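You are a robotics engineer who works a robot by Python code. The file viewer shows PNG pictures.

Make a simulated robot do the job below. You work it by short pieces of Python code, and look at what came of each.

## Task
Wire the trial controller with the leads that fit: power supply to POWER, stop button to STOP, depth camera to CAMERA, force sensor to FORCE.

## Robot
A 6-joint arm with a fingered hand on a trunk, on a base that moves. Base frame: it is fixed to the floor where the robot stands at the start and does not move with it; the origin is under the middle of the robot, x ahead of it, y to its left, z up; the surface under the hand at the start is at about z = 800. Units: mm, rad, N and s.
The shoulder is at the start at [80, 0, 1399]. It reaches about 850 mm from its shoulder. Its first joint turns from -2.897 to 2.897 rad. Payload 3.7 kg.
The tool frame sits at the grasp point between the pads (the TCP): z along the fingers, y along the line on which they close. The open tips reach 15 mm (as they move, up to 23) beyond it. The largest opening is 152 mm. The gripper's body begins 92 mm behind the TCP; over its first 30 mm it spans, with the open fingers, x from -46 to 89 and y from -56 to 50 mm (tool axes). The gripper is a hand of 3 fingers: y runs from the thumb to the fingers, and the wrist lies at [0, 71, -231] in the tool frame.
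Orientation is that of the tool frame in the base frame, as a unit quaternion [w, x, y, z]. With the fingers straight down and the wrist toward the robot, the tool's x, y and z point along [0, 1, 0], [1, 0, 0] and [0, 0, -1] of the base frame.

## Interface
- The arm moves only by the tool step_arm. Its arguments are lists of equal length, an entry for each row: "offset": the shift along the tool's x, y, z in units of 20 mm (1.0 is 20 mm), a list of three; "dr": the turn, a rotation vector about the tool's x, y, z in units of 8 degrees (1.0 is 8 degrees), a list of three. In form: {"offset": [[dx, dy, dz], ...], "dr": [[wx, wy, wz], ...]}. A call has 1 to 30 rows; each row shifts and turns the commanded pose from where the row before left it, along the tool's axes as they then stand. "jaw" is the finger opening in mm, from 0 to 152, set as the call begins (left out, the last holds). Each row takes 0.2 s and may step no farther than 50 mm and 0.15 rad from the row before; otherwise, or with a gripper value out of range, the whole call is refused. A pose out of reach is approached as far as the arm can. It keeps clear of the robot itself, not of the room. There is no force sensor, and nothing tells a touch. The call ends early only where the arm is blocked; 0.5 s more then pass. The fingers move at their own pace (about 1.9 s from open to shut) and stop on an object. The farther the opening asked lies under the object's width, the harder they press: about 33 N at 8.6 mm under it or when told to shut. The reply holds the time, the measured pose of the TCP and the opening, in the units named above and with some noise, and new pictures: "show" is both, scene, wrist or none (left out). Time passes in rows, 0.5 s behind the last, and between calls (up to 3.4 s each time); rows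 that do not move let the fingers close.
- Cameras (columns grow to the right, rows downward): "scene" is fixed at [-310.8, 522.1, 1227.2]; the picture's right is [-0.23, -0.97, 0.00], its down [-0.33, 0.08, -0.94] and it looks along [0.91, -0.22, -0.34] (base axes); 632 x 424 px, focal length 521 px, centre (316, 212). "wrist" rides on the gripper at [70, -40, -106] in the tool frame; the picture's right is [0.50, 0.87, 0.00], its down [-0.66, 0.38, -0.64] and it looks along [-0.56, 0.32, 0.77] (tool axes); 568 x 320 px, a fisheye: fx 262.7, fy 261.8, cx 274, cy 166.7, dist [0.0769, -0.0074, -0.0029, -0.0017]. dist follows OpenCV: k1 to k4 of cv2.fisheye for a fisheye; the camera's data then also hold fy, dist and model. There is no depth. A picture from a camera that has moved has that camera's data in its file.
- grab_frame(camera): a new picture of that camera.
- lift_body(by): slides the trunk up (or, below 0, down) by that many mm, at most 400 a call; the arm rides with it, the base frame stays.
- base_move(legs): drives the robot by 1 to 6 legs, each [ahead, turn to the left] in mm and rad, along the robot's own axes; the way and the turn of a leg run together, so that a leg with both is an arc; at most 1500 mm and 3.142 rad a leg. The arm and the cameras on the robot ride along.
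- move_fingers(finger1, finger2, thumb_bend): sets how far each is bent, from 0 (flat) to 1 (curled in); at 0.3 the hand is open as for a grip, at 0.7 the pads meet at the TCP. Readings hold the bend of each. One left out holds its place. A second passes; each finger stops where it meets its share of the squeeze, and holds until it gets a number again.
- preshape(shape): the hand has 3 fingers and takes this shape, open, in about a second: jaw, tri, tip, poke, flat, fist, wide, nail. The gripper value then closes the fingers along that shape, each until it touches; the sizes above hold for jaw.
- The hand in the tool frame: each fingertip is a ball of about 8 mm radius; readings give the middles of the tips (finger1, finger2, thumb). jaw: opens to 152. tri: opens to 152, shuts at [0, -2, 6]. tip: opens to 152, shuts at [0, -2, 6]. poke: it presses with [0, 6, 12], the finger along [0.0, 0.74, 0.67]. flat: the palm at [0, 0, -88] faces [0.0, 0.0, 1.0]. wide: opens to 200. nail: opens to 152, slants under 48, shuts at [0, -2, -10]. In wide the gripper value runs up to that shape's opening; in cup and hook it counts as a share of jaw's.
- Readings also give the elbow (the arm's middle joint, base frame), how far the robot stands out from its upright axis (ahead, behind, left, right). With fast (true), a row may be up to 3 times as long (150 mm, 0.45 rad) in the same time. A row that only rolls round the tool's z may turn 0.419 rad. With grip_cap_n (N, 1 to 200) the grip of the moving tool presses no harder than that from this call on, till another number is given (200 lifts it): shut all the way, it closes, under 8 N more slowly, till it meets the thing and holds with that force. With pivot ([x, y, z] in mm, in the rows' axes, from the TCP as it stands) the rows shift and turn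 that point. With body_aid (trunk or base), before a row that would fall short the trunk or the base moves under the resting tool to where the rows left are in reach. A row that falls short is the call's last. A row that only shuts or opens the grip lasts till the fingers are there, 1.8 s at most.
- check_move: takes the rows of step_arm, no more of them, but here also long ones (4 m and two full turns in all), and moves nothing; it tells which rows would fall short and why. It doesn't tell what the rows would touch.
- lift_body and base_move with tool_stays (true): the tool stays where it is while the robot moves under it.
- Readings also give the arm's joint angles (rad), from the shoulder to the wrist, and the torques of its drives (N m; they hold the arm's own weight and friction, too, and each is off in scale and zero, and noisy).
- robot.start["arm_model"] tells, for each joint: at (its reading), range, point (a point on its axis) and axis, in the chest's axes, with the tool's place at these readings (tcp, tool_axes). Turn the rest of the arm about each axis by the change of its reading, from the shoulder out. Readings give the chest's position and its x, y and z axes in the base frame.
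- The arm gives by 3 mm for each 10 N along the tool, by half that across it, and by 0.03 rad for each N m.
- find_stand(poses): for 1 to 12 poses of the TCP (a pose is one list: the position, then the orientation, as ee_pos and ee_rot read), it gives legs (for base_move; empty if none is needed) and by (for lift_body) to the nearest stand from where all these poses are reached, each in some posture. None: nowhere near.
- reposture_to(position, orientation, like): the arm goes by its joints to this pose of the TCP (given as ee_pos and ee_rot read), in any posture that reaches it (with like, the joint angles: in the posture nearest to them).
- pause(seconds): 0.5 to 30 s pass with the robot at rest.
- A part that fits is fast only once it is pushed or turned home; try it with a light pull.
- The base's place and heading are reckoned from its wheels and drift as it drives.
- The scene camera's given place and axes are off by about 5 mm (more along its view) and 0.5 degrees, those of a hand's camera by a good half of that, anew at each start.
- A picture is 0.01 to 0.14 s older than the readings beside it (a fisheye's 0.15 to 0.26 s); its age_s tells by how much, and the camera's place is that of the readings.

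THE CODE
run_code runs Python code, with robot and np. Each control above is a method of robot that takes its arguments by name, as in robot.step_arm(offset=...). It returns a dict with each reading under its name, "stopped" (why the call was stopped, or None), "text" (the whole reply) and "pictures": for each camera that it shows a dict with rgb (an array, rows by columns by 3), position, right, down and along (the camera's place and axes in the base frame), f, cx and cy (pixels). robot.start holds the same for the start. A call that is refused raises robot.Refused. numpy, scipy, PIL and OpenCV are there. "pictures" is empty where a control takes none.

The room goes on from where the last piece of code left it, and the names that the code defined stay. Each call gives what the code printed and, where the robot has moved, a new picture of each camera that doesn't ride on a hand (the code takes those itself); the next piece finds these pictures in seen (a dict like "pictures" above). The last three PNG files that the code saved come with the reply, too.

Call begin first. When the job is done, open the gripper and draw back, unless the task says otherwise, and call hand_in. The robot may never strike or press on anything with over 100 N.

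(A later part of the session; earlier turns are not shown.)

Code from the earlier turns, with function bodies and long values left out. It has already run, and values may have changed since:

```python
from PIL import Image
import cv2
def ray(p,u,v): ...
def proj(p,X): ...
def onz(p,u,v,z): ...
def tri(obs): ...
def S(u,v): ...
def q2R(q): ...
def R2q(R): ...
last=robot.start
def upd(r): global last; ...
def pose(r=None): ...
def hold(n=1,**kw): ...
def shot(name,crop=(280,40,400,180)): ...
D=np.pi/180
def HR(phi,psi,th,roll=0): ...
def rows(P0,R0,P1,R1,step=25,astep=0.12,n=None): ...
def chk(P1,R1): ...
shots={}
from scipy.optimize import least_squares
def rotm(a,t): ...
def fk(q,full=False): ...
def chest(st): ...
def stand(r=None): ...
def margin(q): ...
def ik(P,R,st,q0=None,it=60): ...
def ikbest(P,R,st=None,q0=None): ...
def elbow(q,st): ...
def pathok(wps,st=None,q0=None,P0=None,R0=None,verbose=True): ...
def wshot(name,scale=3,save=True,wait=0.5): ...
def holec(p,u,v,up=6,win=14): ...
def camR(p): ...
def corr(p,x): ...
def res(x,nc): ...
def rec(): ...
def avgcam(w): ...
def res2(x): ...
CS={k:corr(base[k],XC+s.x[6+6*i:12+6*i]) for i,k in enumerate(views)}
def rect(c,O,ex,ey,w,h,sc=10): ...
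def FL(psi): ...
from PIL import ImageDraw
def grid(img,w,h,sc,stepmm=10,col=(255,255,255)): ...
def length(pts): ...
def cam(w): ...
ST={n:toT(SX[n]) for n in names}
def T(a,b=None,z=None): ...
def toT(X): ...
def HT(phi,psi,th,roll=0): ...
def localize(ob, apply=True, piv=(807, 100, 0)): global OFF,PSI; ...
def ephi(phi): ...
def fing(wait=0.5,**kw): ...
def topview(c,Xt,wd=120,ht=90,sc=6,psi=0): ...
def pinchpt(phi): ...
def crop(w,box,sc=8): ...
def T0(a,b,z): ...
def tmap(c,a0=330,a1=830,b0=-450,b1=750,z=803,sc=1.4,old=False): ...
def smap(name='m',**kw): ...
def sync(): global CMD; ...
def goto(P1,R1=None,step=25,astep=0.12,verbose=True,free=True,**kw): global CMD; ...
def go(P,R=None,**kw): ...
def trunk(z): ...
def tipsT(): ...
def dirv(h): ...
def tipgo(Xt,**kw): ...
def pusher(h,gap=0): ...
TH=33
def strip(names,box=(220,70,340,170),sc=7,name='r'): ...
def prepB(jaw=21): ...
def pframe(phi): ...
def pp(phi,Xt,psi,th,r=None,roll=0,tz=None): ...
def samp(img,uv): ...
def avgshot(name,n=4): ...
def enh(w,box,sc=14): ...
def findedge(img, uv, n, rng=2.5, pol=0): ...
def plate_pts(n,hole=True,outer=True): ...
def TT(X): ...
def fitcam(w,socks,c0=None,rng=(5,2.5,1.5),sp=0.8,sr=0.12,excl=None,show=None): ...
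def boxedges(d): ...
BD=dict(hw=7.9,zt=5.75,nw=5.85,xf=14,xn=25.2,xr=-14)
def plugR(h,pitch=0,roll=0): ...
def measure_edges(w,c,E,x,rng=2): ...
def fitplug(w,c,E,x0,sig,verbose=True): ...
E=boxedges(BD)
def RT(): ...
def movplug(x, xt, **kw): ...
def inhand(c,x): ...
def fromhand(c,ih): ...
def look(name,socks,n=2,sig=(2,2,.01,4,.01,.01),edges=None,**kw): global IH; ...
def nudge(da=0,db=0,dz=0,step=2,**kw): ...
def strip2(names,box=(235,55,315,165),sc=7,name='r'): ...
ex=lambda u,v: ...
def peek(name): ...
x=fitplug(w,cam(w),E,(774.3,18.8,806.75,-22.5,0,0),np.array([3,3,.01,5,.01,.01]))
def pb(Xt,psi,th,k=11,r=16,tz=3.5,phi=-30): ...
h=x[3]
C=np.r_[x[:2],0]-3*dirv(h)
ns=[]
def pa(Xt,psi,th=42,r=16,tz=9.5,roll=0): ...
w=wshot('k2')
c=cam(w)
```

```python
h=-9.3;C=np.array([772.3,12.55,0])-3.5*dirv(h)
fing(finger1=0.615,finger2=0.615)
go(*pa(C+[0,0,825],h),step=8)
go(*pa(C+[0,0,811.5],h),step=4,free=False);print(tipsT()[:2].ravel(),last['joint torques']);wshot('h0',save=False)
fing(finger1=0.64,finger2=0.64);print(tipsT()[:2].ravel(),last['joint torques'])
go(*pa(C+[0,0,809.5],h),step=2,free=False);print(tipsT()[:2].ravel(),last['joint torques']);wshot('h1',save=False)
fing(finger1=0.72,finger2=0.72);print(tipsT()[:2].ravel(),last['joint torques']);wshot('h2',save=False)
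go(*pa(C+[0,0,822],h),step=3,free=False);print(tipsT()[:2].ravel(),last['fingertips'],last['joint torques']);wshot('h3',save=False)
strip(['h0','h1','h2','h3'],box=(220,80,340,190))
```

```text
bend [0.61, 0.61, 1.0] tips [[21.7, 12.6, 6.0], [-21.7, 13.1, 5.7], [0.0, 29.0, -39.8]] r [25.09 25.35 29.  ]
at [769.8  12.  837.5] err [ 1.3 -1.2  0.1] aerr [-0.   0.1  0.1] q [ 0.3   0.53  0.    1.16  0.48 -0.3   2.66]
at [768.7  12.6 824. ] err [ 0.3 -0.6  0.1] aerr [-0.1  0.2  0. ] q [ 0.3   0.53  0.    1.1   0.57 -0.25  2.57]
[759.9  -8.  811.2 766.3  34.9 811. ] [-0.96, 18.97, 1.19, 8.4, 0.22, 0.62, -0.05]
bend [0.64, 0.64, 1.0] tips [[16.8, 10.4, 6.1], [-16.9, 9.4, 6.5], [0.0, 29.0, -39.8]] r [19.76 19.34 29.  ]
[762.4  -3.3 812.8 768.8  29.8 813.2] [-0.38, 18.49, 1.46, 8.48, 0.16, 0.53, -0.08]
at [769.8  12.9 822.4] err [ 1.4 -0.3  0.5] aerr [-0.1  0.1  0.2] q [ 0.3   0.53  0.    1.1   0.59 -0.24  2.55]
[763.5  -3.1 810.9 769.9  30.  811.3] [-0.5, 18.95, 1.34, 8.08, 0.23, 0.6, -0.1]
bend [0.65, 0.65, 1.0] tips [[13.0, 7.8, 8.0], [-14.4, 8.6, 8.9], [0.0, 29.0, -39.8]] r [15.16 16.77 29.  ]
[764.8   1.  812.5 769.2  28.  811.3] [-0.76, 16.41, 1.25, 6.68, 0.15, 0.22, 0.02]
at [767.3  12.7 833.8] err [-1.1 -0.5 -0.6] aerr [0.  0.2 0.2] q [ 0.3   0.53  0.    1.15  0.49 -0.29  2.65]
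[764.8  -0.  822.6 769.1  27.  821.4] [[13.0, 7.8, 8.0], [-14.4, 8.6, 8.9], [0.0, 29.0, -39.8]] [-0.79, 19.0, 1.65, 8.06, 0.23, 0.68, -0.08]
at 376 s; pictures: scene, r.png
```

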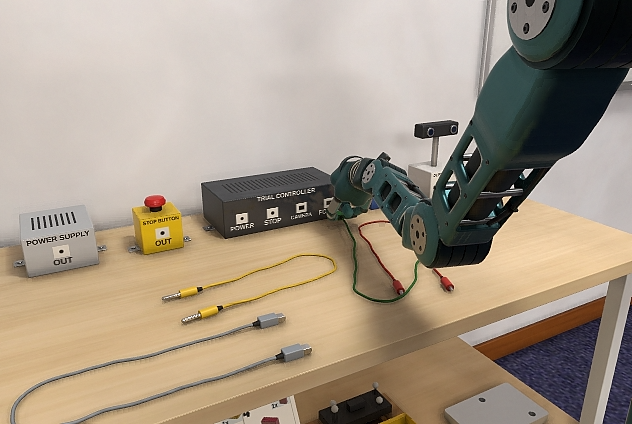

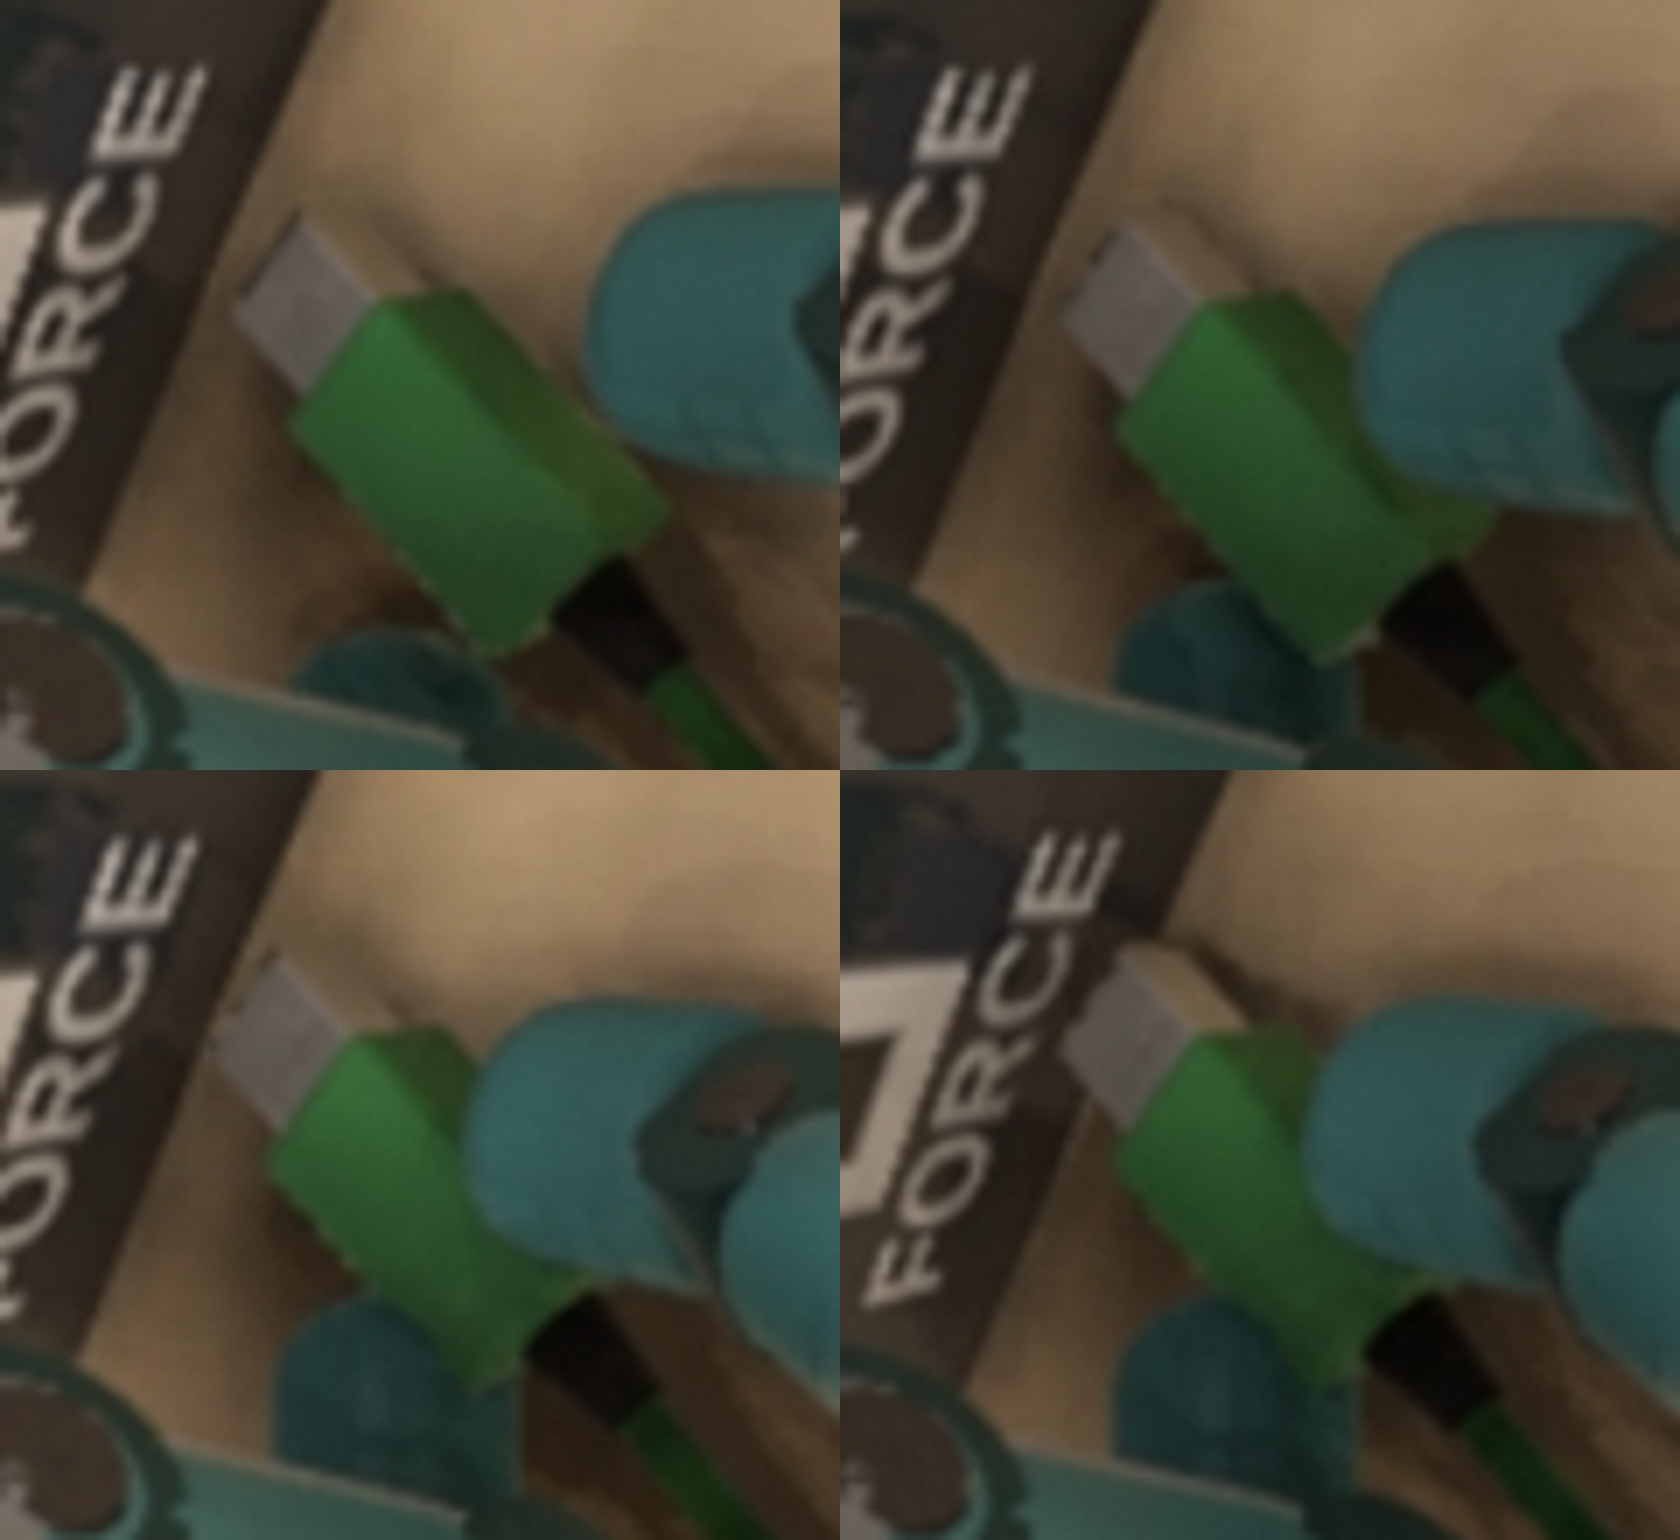

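```python
def boxedgesR(d=BD):
    ex,ey,ez=np.eye(3);E=[]
    for x in[-4,-1,2,5,8,10,12]: E.append((np.array([x,7.8,5.5]),ex,ey,'left'))
    for x in[8,10,12]: E.append((np.array([x,-7.7,5.5]),ex,-ey,'rtop'))
    for x in[11.5,12.5]: E.append((np.array([x,-7.9,-5.5]),ex,-ey,'rbot'))
    for z in[-4,-2,0,2]: E.append((np.array([13.9,-7.8,z]),ez,ex,'vert'))
    for x in[18,19.5,21,22.5,24]:
        E.append((np.array([x,5.8,3.9]),ex,ey,'nleft'));E.append((np.array([x,-5.8,3.9]),ex,-ey,'nright'))
    for y in[-4,-2,0,2,4]:
        E.append((np.array([13.8,y,5.5]),ey,ex,'front'));E.append((np.array([25.2,y,4]),ey,ex,'flat'))
    for y in[-3,-1.5,0,1.5]: E.append((np.array([-13.8,y,5.5]),ey,-ex,'rear'))
    return E
ER=boxedgesR()
def wire_box():
    L=[]
    def rect_(x,hw,hh): return [np.array([x,a*hw,b*hh]) for a,b in[(1,1),(-1,1),(-1,-1),(1,-1)]]
    for A,B in[(rect_(-14,7.9,5.75),rect_(14,7.9,5.75)),(rect_(14,5.85,4),rect_(25.2,5.85,4)),(rect_(25.2,5.85,4),rect_(27.3,4.85,3))]:
        for i in range(4): L+=[(A[i],A[(i+1)%4]),(B[i],B[(i+1)%4]),(A[i],B[i])]
    return L
def overlay(w,c,x,L,box=(215,70,335,185),sc=8,sock=None):
    im=Image.fromarray(enh(w,box,sc));d=ImageDraw.Draw(im)
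    f=lambda X:tuple((proj(c,TT(X))+.5-np.array(box[:2]))*sc-.5)
    if x is not None:
        R_=plugR(*x[3:])
        for a,b in L: d.line([f(x[:3]+R_@a),f(x[:3]+R_@b)],fill=(255,255,0))
    if sock:
        for e in plate_pts(sock): u,v=f(e[0]);d.ellipse([u-1.5,v-1.5,u+1.5,v+1.5],fill=(255,0,0))
    return np.array(im)
ims=[]
for k in['h1','h2']:
    c=cam(shots[k]);x=fitplug(shots[k],c,ER,(773.5,12.8,806.75,-9.3,0,0),np.array([3,3,.01,5,.01,.01]));fitplug(shots[k],c,ER,x,np.array([3,3,3,5,10,10]))
    ims.append(overlay(shots[k],c,x,wire_box()))
IH=inhand(c,x);Image.fromarray(np.hstack(ims)).save('r.png')
c=cam(shots['h3']);x=fromhand(c,IH);print(x);fitplug(shots['h3'],c,ER,x,np.array([1,1,1,3,5,5]))
s_=ST['force'];NOSE=27.3
movplug(x,np.r_[s_-[NOSE+8,0,0],0,0,0],step=6)
w=avgshot('i1');c=fitcam(w,['force'],show='r2');print(c['fit']);x=fromhand(c,IH);print(x);x2=fitplug(w,c,ER,x,np.array([1,1,1,3,5,5]))
Image.fromarray(overlay(w,c,x2,wire_box(),box=(195,50,335,185),sock='force')).save('r3.png')
```

```text
plug [772.57  13.69 806.75 -13.81   0.     0.  ] sd [0.1 0.1 0.  0.5 0.  0. ] {'left': 0.14, 'rtop': 0.07, 'rbot': 0.27, 'vert': -0.02, 'nleft': 0.38, 'nright': 0.3, 'front': 0.67, 'flat': -0.12, 'rear': 0.35}
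plug [770.52  11.54 810.64 -11.15  -3.12   0.98] sd [0.4 0.5 0.8 0.6 0.8 0.8] {'left': -0.13, 'rtop': -0.34, 'rbot': 0.03, 'vert': -0.21, 'nleft': 0.08, 'nright': 0.2, 'front': 0.54, 'flat': -0.1, 'rear': 0.11}
plug [774.37  12.56 806.75 -14.97   0.     0.  ] sd [0.1 0.1 0.  0.6 0.  0. ] {'left': 0.06, 'rtop': 0.01, 'rbot': 0.36, 'vert': -0.05, 'nleft': 0.43, 'nright': 0.3, 'front': 0.54, 'flat': -0.13, 'rear': 0.28}
plug [773.95  11.64 808.18 -15.91   3.34   0.16] sd [0.5 0.5 0.9 0.9 1.2 0.9] {'left': -0.11, 'rtop': -0.18, 'rbot': 0.15, 'vert': -0.69, 'nleft': 0.21, 'nright': 0.31, 'front': 0.07, 'flat': 0.61, 'rear': 0.13}
[774.44  11.86 816.86 -14.92  -0.06   0.07]
plug [773.52  10.72 817.91 -13.12  -1.1   -3.82] sd [0.5 0.5 1.  0.7 0.9 0.9] {'left': 0.04, 'rtop': 0.31, 'rbot': 0.78, 'vert': -0.23, 'nleft': -0.07, 'nright': -0.35, 'front': 0.25, 'flat': -0.13, 'rear': 0.06}
at [764.6  18.8 857.5] err [-1.4  0.   1.1] aerr [-0.1  0.1 -0.2] q [ 0.4   0.57  0.    1.16  1.03 -0.57  2.12]
(32, np.float64(0.27), array([-0.13, -1.2 ,  0.92]), array([-0.  ,  0.04, -0.01]))
[771.12  18.75 841.64  -0.4   -0.11  -0.09]
plug [771.52  18.   840.91  -0.32   3.41  -6.77] sd [0.3 0.5 0.8 0.7 0.9 0.7] {'left': -0.01, 'rtop': 0.03, 'rbot': 0.09, 'vert': -0.44, 'nleft': -0.24, 'nright': 0.03, 'front': -0.13, 'flat': 0.61, 'rear': -0.18}
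at 378 s; pictures: scene, r.png, r2.png, r3.png
```

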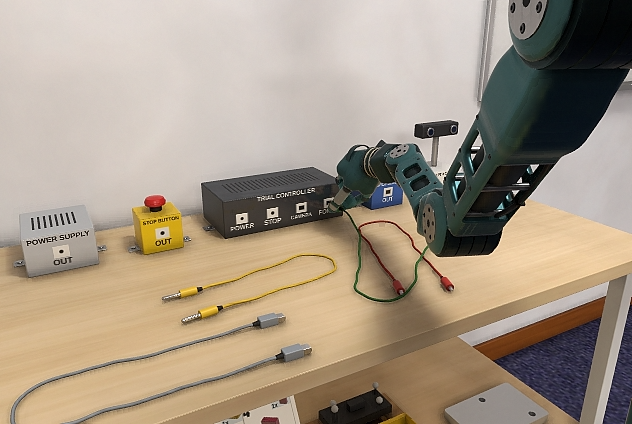

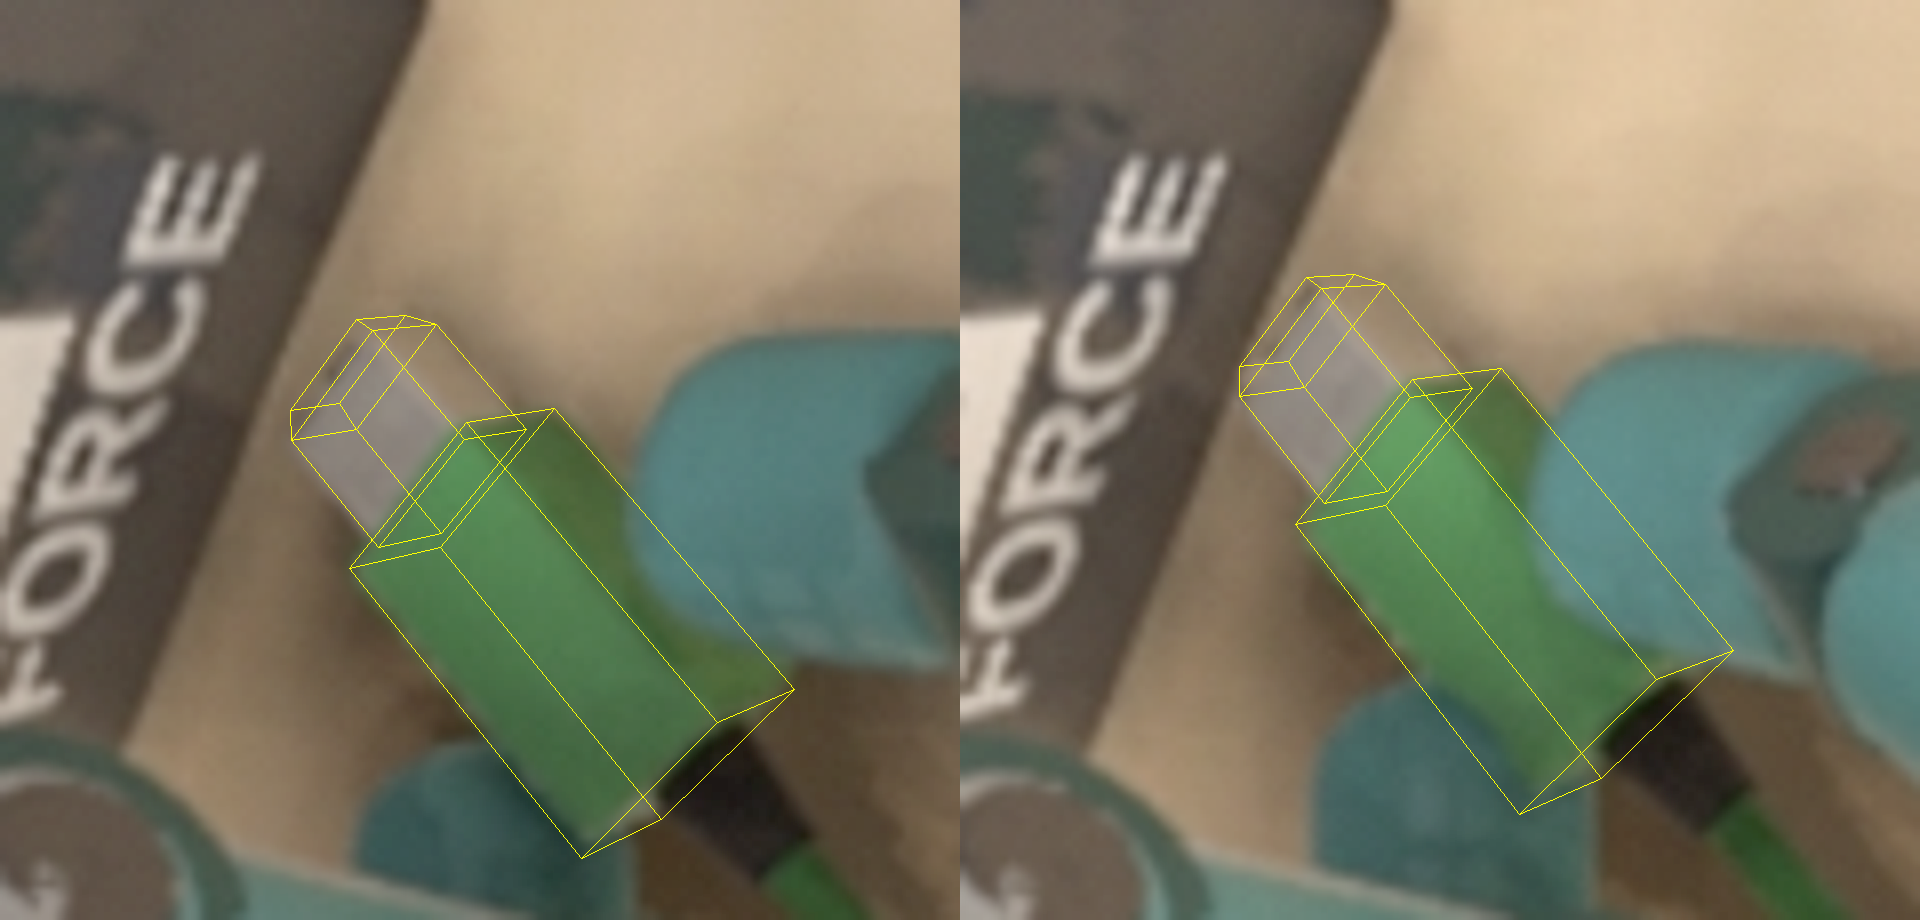

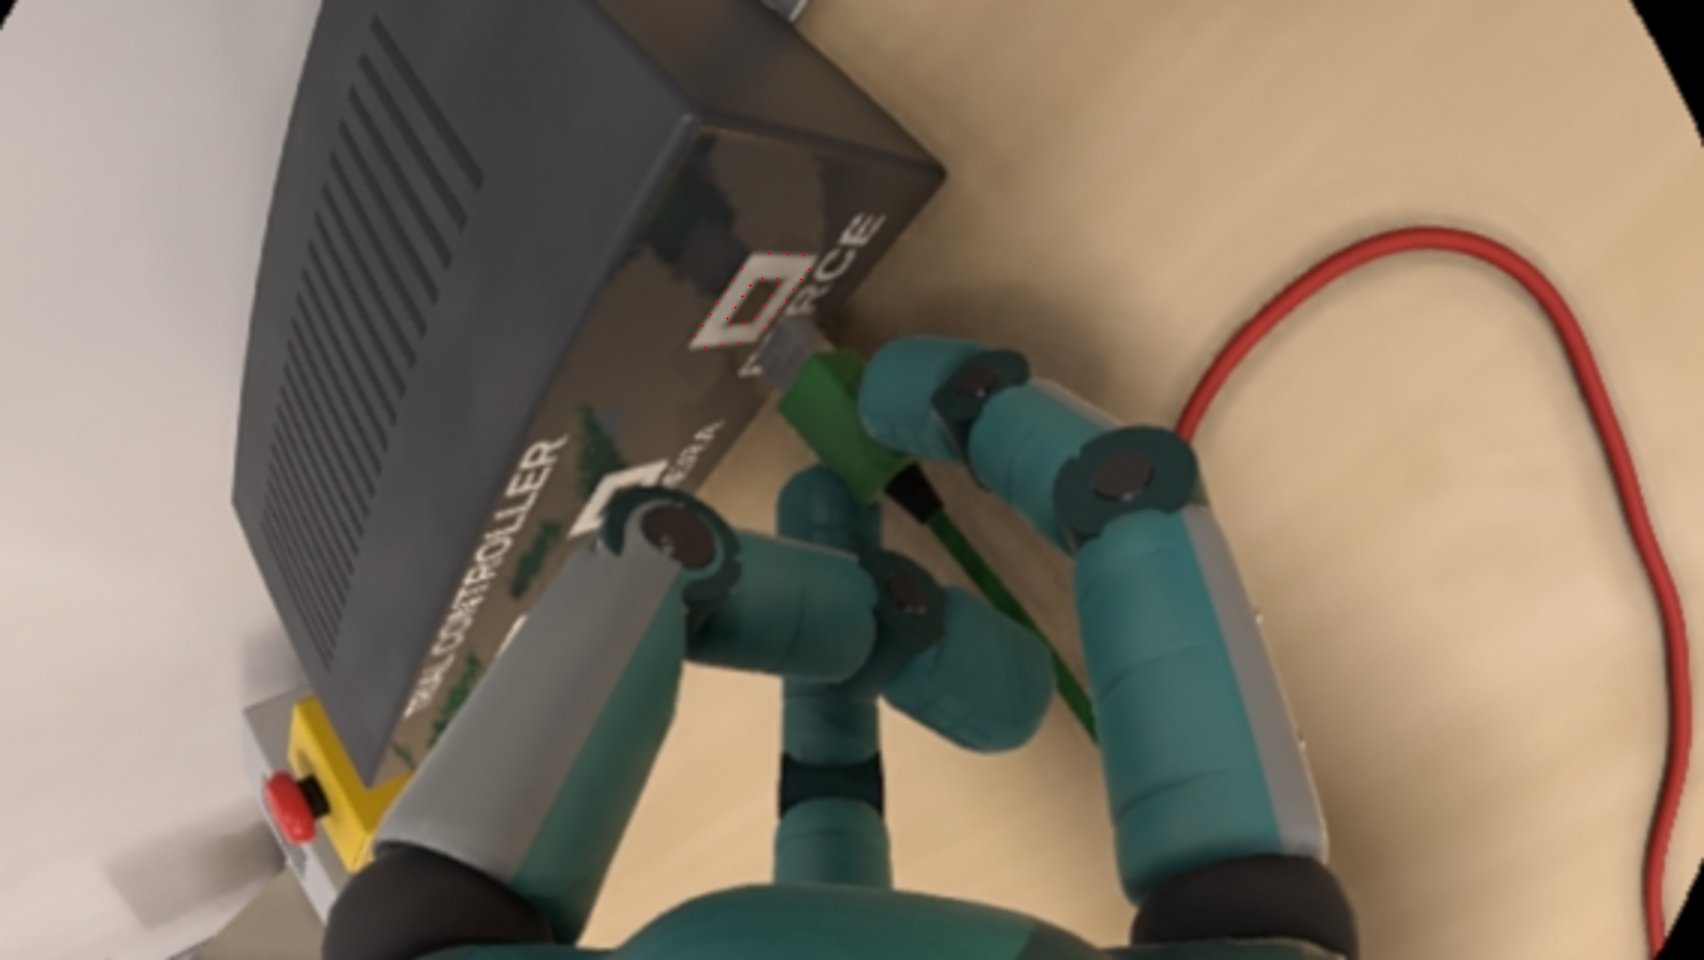

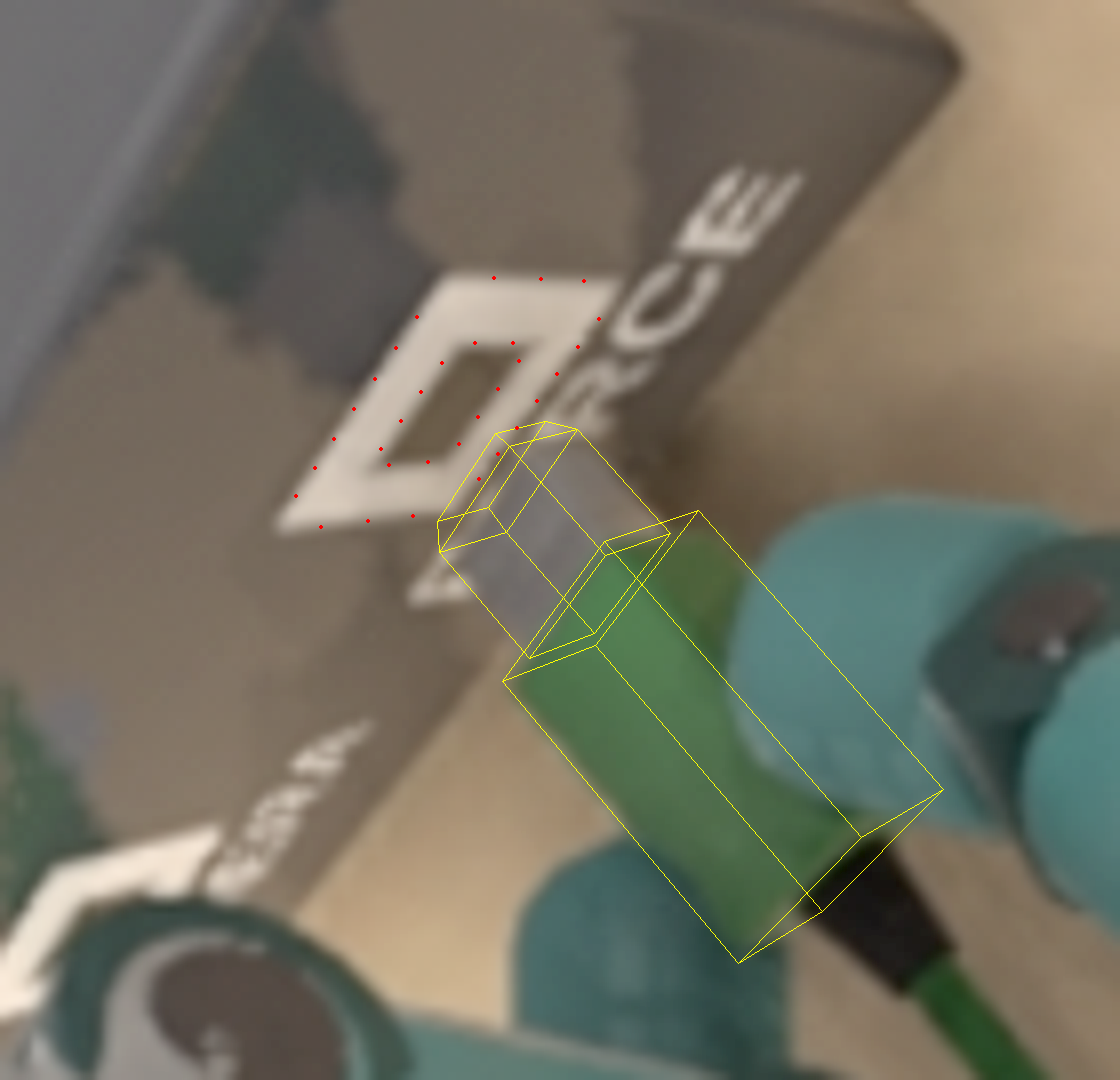

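```python
from scipy.spatial import ConvexHull
def boxverts(hl=14,hw=8,hh=6,b=0.5):
    V=[]
    for sx in(1,-1):
        for sy in(1,-1):
            for sz in(1,-1):
                for k in range(3):
                    v=np.array([hl-b,hw-b,hh-b]);v[k]+=b;V.append(v*[sx,sy,sz])
    return np.array(V)
def cylverts(r,hl=14):
    a=np.arange(32)*np.pi/16;return np.array([[sx*hl,r*np.cos(t),r*np.sin(t)] for sx in(1,-1) for t in a])
def classmap(rgb,col):
    I=rgb.astype(np.float32)+4;R_,G_,B_=I[...,0],I[...,1],I[...,2];S_=R_+G_+B_
    teal=(G_>R_*1.1)&(B_>R_*1.05)&(B_>G_*0.8)
    if col=='green': L=(G_-0.85*R_)/S_
    elif col=='grey': L=(B_-R_)/S_
    elif col=='red': L=(R_-G_)/S_
    elif col=='yellow': L=(G_-B_)/S_
    return L.astype(np.float32),teal,(S_/3).astype(np.float32)
def silfit(w,c,V,x0,sig,col,verbose=True,free_dims=False,dbg=None,rngs=(5,3,2)):
    L,teal,Y=classmap(w['rgb'],col);rgb=w['rgb'].astype(np.float32);tealf=teal.astype(np.float32)
    x0=np.array(x0,float);x=x0.copy();sig=np.array(sig,float)
    for rg in rngs:
        uv=proj(c,TT(x[:3]+V@plugR(*x[3:]).T));hv=ConvexHull(uv).vertices;cen=uv[hv].mean(0)
        Pm=[];N=[];TG=[]
        for a,b in zip(hv,np.roll(hv,-1)):
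            d=uv[b]-uv[a];ln=np.linalg.norm(d)
            if ln<1.2: continue
            n=np.array([d[1],-d[0]])/ln;n*=np.sign(n@(uv[a]-cen));k=max(1,int(ln/2))
            for t in (np.arange(k)+.5)/k:
                if ln>8 and min(t,1-t)*ln<1.5: continue
                p_=uv[a]+t*d;s=np.arange(-rg-2,rg+2.01,0.25);line=p_+s[:,None]*n
                if samp(tealf,line).max()>0.5: continue
                pr=samp(L,line);g=pr[:-8]-pr[8:];i=int(g.argmax())
                if g[i]<0.03 or i<1 or i>len(g)-2: continue
                i+=4;i0,i1=max(0,i-7),min(len(s)-1,i+7);col_=samp(rgb,line)
                if min(col_[i1].mean(),col_[i0].mean())<18: continue
                # linear mix between the inner and outer colours
                ci,co=col_[i0],col_[i1];e=co/np.linalg.norm(co);dd=ci-(ci@e)*e
                al=np.clip((col_[i0:i1+1]@dd)/(ci@dd+1e-6),0,1);pos=s[i0]+0.25*(al.sum()-0.5)
                Pm.append(V[a]+t*(V[b]-V[a]));N.append(n);TG.append(p_+pos*n)
        Pm,N,TG=map(np.array,(Pm,N,TG))
        f=lambda z:np.r_[((proj(c,TT(z[:3]+(Pm*(1+z[6:9]))@plugR(*z[3:6]).T))-TG)*N).sum(1)/0.3,(z[:6]-x0)/sig,z[6:9]/(0.2 if free_dims else 1e-4)]
        s_=least_squares(f,np.r_[x,0,0,0],loss='soft_l1');x=s_.x[:6]
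    if verbose: print('sil',x.round(2),'sd',np.sqrt(np.diag(np.linalg.inv(s_.jac.T@s_.jac)))[:6].round(1),'n',len(Pm),'rms',round(float(np.std(s_.fun[:len(Pm)])*.3),2),(np.abs(V).max(0)*(1+s_.x[6:9])).round(2) if free_dims else '')
    if dbg is not None: dbg.append(TG)
    return x
VB=boxverts()
ONT=[3,3,.01,6,.01,.01]
for k,x0 in[('b2',(672.3,136.7,807,-90,0,0)),('b5',(672.3,136.7,807,-90,0,0)),('b1',(672.3,136.7,807,-90,0,0)),('e1',(672.3,136.7,807,-90,0,0)),('e2',(672.3,136.7,807,-90,0,0)),('k1',(774,19,807,-23,0,0)),('g2',(731,133.4,807,-6,0,0)),('k2',(772.3,12.6,807,-9.3,0,0)),('h0',(772.3,12.6,807,-9.3,0,0)),('h1',(772.3,12.6,807,-9.3,0,0)),('h2',(774.3,12.6,807,-11,0,0))]:
    c=CS[k] if k[0]=='b' else cam(shots[k])
    print(k,end=' ');silfit(shots[k],c,VB,x0,ONT,'green',free_dims=True);print('   ',end='');silfit(shots[k],c,VB,x0,[3,3,3,6,8,8],'green')
```

```text
b2 sil [668.73 140.39 807.   -90.93   0.    -0.  ] sd [0.4 0.1 0.  1.4 0.  0. ] n 21 rms 0.58 [12.49  9.79  6.16]
   sil [669.53 138.73 803.46 -84.93 -13.81   6.33] sd [1.4 0.8 1.7 2.5 1.8 3.1] n 31 rms 0.85 
b5 sil [669.92 139.96 807.   -94.03   0.    -0.  ] sd [0.7 0.3 0.  3.3 0.  0. ] n 14 rms 0.36 [12.97  9.63  4.53]
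   sil [ 668.75  140.09  804.23 -103.     11.73   12.48] sd [0.6 0.3 0.5 1.1 1.  5.2] n 48 rms 0.53 
b1 sil [666.96 141.01 807.   -89.64  -0.    -0.  ] sd [0.1 0.1 0.  0.4 0.  0. ] n 41 rms 0.22 [13.54  7.82  6.13]
   sil [666.79 140.94 805.   -89.66   1.96  -2.06] sd [0.4 0.3 1.8 0.4 2.1 3.5] n 41 rms 0.22 
e1 sil [672.77 137.43 807.   -90.06  -0.     0.  ] sd [0.1 0.1 0.  0.4 0.  0. ] n 47 rms 0.32 [13.44  7.4   6.64]
   sil [671.34 135.14 804.75 -89.78   0.57  -0.46] sd [0.4 0.5 0.6 1.  1.5 2.6] n 45 rms 0.41 
e2 sil [672.27 138.89 807.   -90.14  -0.     0.  ] sd [0.1 0.2 0.  0.5 0.  0. ] n 45 rms 0.24 [13.56  7.26  6.83]
   sil [671.8  137.53 806.83 -91.95  -1.46   0.34] sd [0.3 0.4 0.4 0.6 0.7 1.1] n 45 rms 0.52 
k1 sil [774.12  19.27 807.   -24.37   0.    -0.  ] sd [0.1 0.1 0.  0.3 0.  0. ] n 47 rms 0.22 [13.65  7.87  5.99]
   sil [774.94  18.65 804.34 -24.64  11.52  -2.57] sd [0.3 0.2 2.2 0.3 6.1 1.2] n 47 rms 0.18 
g2 sil [731.08 133.   807.    -6.75   0.    -0.  ] sd [0.1 0.1 0.  0.3 0.  0. ] n 49 rms 0.14 [13.74  7.25  5.42]
   sil [730.87 134.37 806.23  -6.85  -1.55  11.11] sd [0.1 0.5 2.3 0.4 2.7 2.5] n 46 rms 0.14 
k2 sil [772.55  12.55 807.   -10.62   0.    -0.  ] sd [0.1 0.1 0.  0.6 0.  0. ] n 32 rms 0.28 [12.99  7.45  7.03]
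   sil [772.56  13.41 805.74 -10.35  -0.11  -1.82] sd [0.7 0.8 1.7 1.6 2.7 3.5] n 30 rms 0.31 
h0 sil [772.09  12.72 807.   -10.39   0.     0.  ] sd [0.1 0.1 0.  0.4 0.  0. ] n 51 rms 0.36 [13.53  7.55  6.89]
   sil [772.39  13.14 806.57 -15.81   9.36  -9.87] sd [0.3 0.3 0.7 0.9 1.6 3.1] n 49 rms 0.47 
h1 sil [772.71  12.89 807.   -11.18   0.     0.  ] sd [0.1 0.1 0.  0.7 0.  0. ] n 35 rms 0.32 [13.37  7.45  7.09]
   sil [773.16  13.82 805.85 -13.13   2.54  -5.22] sd [0.2 0.2 0.4 1.2 1.9 2.9] n 33 rms 0.25 
h2 sil [774.41  11.62 807.   -10.83   0.     0.  ] sd [0.2 0.1 0.  0.9 0.  0. ] n 28 rms 0.23 [13.29  7.58  6.91]
   sil [775.35  13.13 804.94 -15.23   4.72  -7.56] sd [0.6 0.6 1.  1.3 2.4 2.7] n 26 rms 0.28
at 378 s; pictures: none, as the robot has not moved
```

```python
VB=boxverts(13.7,7.65,6.9);ZB=807.6
def wire_box():
    L=[]
    def rect_(x,hw,hh): return [np.array([x,a*hw,b*hh]) for a,b in[(1,1),(-1,1),(-1,-1),(1,-1)]]
    for A,B in[(rect_(-13.7,7.65,6.9),rect_(13.7,7.65,6.9)),(rect_(13.7,5.85,4),rect_(25.4,5.85,4)),(rect_(25.4,5.85,4),rect_(27.6,4.85,3))]:
        for i in range(4): L+=[(A[i],A[(i+1)%4]),(B[i],B[(i+1)%4]),(A[i],B[i])]
    return L
NOSE=27.6
c=cam(shots['h2']);x=silfit(shots['h2'],c,VB,(774.4,11.6,ZB,-10.8,0,0),ONT,'green');IH=inhand(c,x)
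PLUG=dict(V=VB,col='green',wire=wire_box())
def look(name,socks,n=2,sig=(2,2,.3,3,1.5,1),excl_plug=True,box=(205,60,325,180),sc=8):
    w=avgshot(name,n);c0=cam(w);x0=fromhand(c0,IH)
    hull=None
    if excl_plug:
        pts=np.array([p for ab in PLUG['wire'] for p in ab]);pts=pts[pts[:,0]+x0[0]<808.5]
        hull=cv2.convexHull(proj(c0,TT(x0[:3]+pts@plugR(*x0[3:]).T)).astype(np.float32))
    ex=(lambda u,v: cv2.pointPolygonTest(hull,(float(u),float(v)),True)>-2.5) if excl_plug else None
    c=fitcam(w,socks,excl=ex);x0=fromhand(c,IH)
    x=silfit(w,c,PLUG['V'],x0,sig,PLUG['col'])
    tip=x[:3]+plugR(*x[3:])@np.array([NOSE,0,0]);tip0=x0[:3]+plugR(*x0[3:])@np.array([NOSE,0,0])
    print(' cam',c['fit'],'\n rigid',x0.round(1),(tip0-ST[socks[0]]).round(1),'| tip-socket',(tip-ST[socks[0]]).round(2),'tq',last['joint torques'])
    w['ov']=overlay(w,c,x,PLUG['wire'],box=box,sc=sc,sock=socks[0]);w['pl']=enh(w,box,sc)
    return w,c,x
def show(*a,name='r'): Image.fromarray(np.hstack([shots[k][f] for k,f in a])).save(name+'.png')
w,c,x=look('i1',['force','cam'])
movplug(x,np.r_[s_-[NOSE+2.5,0,0],0,0,0])
w,c,x=look('i2',['force','cam']);show(('i2','pl'),('i2','ov'))
```

```text
sil [773.59  11.27 807.6  -10.49   0.     0.  ] sd [0.1 0.1 0.  1.  0.  0. ] n 27 rms 0.63 
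sil [773.18  20.32 835.96   3.24   0.62  -0.76] sd [0.3 0.5 0.6 0.9 1.2 1.1] n 28 rms 0.52 
 cam (47, np.float64(0.36), array([ 0.14, -0.97,  0.23]), array([ 0.03,  0.03, -0.04])) 
 rigid [771.   17.5 841.7   4.1  -0.1  -0.1] [-8.9  0.4  2.8] | tip-socket [-6.67  2.82 -2.56] tq [-0.62, 19.07, 1.53, 8.06, 0.46, 0.33, 0.0]
at [769.7  17.  859.7] err [-0.5 -0.7  0.4] aerr [ 0.  -0.3 -0.1] q [ 0.38  0.57  0.    1.17  0.93 -0.52  2.23]
sil [777.17  17.51 841.15   3.3   -4.03   1.36] sd [0.4 0.6 0.9 1.2 2.  1.1] n 26 rms 0.49 
 cam (19, np.float64(0.25), array([-0.2 , -0.66,  0.65]), array([ 0.01, -0.03,  0.06])) 
 rigid [775.8  16.2 844.6   0.9  -0.3   0.8] [-4.  -2.4  5.7] | tip-socket [-2.74  0.04  0.4 ] tq [-1.11, 19.02, 1.43, 8.08, 0.47, 0.38, -0.08]
at 380 s; pictures: scene, r.png
```

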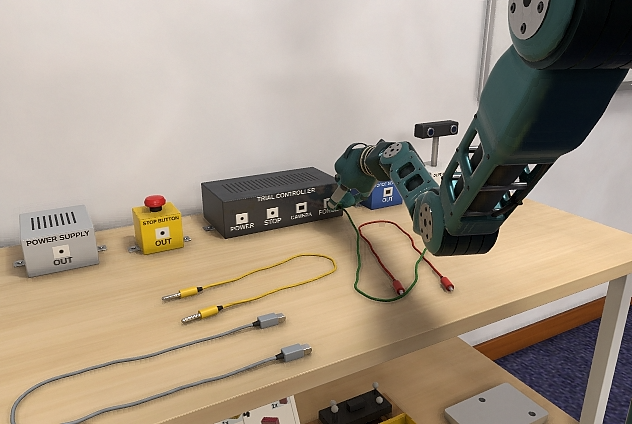

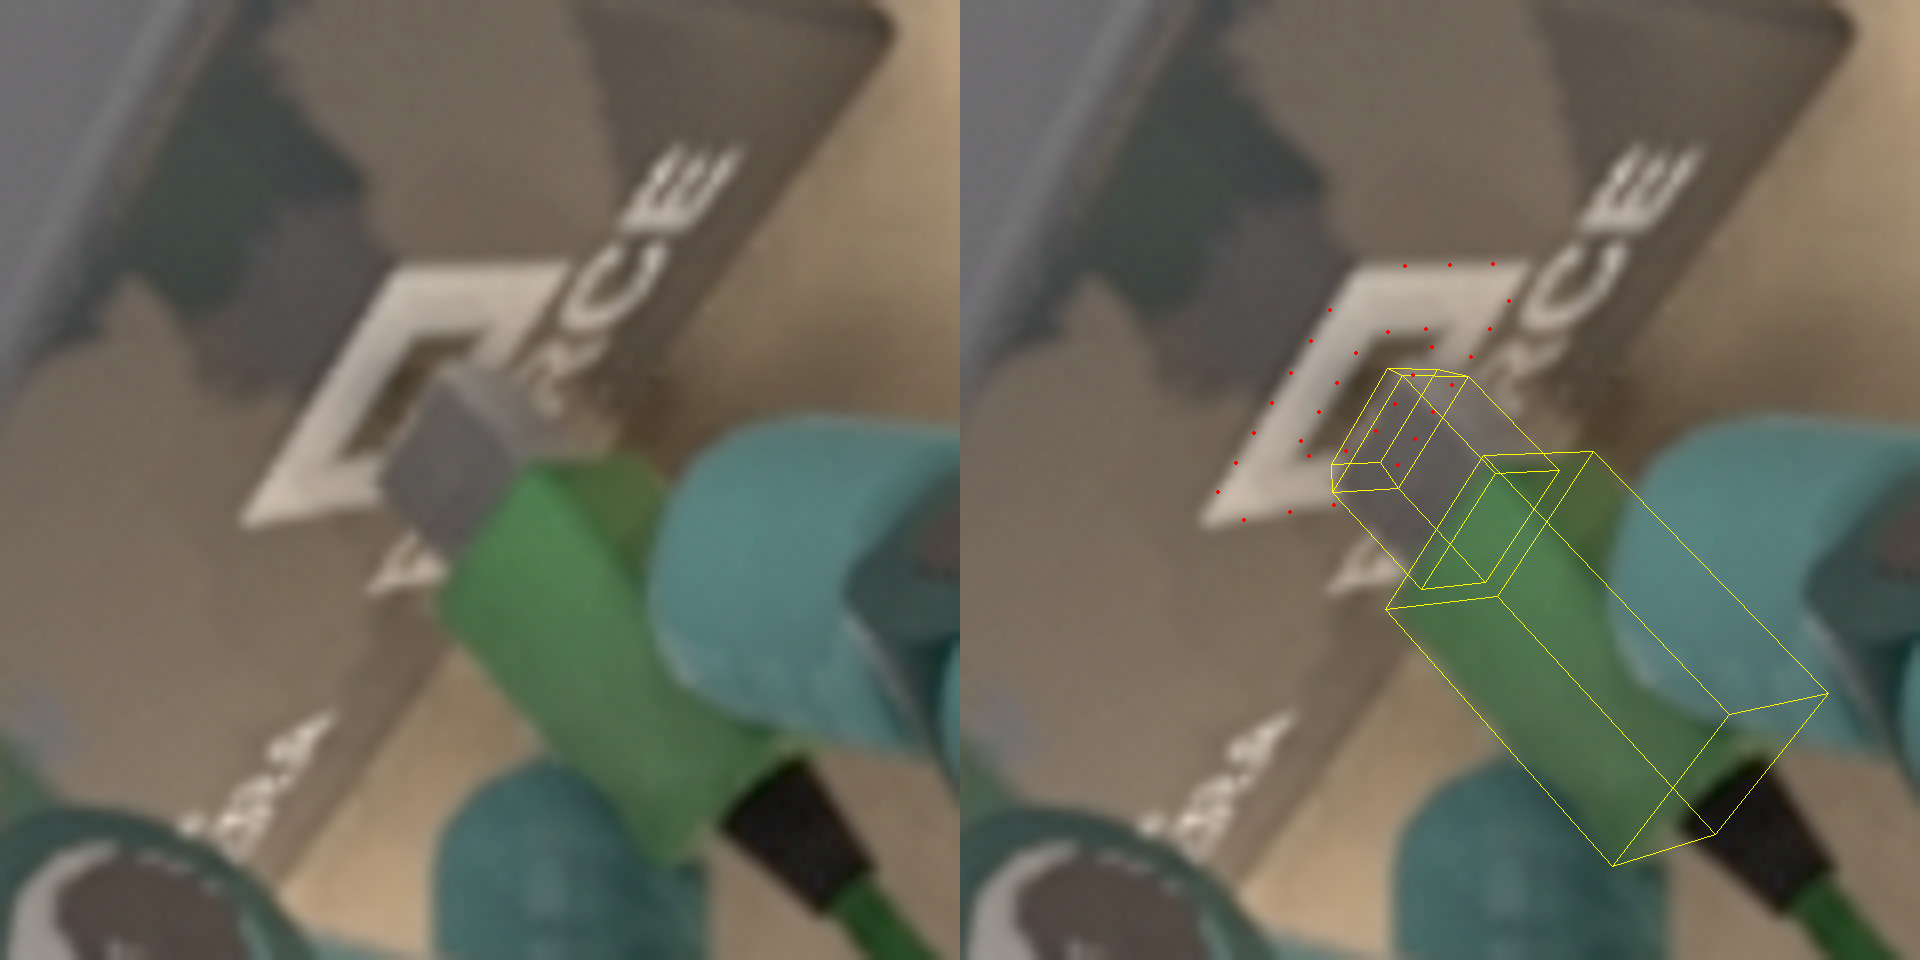

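```python
VB=boxverts(13.5,7.5,6.8,0.6);PLUG['V']=VB
c=cam(shots['h2']);x=silfit(shots['h2'],c,VB,(774.4,11.6,ZB,-10.8,0,0),[3,3,1e-4,6,1e-4,1e-4],'green');IH=inhand(c,x)
shots['h2']['ov']=overlay(shots['h2'],c,x,PLUG['wire'],box=(205,60,325,180))
RIG=(2,2,1e-4,3,1e-4,1e-4)
w,c,x=look('i2',['force','cam'],sig=RIG)
movplug(x,np.r_[s_-[NOSE+2.,0,0],0,0,0])
w,c,x=look('i3',['force','cam'],sig=RIG);show(('h2','ov'),('i3','ov'));show(('i3','pl'),name='r2')
```

```text
sil [774.02  11.44 807.6  -11.48   0.    -0.  ] sd [0.1 0.1 0.  0.9 0.  0. ] n 27 rms 0.45 
sil [774.28  14.05 846.95   0.98  -0.28   0.78] sd [0.1 0.1 0.  0.9 0.  0. ] n 26 rms 0.52 
 cam (20, np.float64(0.36), array([-1.37, -2.16,  3.01]), array([-0.09, -0.  , -0.05])) 
 rigid [774.7  15.  846.9   0.1  -0.3   0.8] [-5.1 -4.   8. ] | tip-socket [-5.52 -4.54  8.  ] tq [-0.65, 19.17, 1.29, 8.46, 0.39, 0.41, 0.0]
at [772.2  21.3 851.2] err [-1.6 -1.7  0.1] aerr [ 0.1  0.  -0.2] q [ 0.35  0.57  0.    1.14  0.93 -0.46  2.21]
sil [778.69  19.67 836.33   0.24  -0.11  -0.09] sd [0.1 0.1 0.  0.9 0.  0. ] n 27 rms 0.56 
 cam (22, np.float64(0.58), array([ 0.46, -0.58,  0.45]), array([ 0.02,  0.03, -0.11])) 
 rigid [779.2  20.7 836.3  -0.9  -0.1  -0.1] [-0.6  1.2 -2.5] | tip-socket [-1.11  0.74 -2.54] tq [-0.71, 19.39, 1.4, 8.42, 0.43, 0.39, -0.03]
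at 382 s; pictures: scene, r.png, r2.png
```

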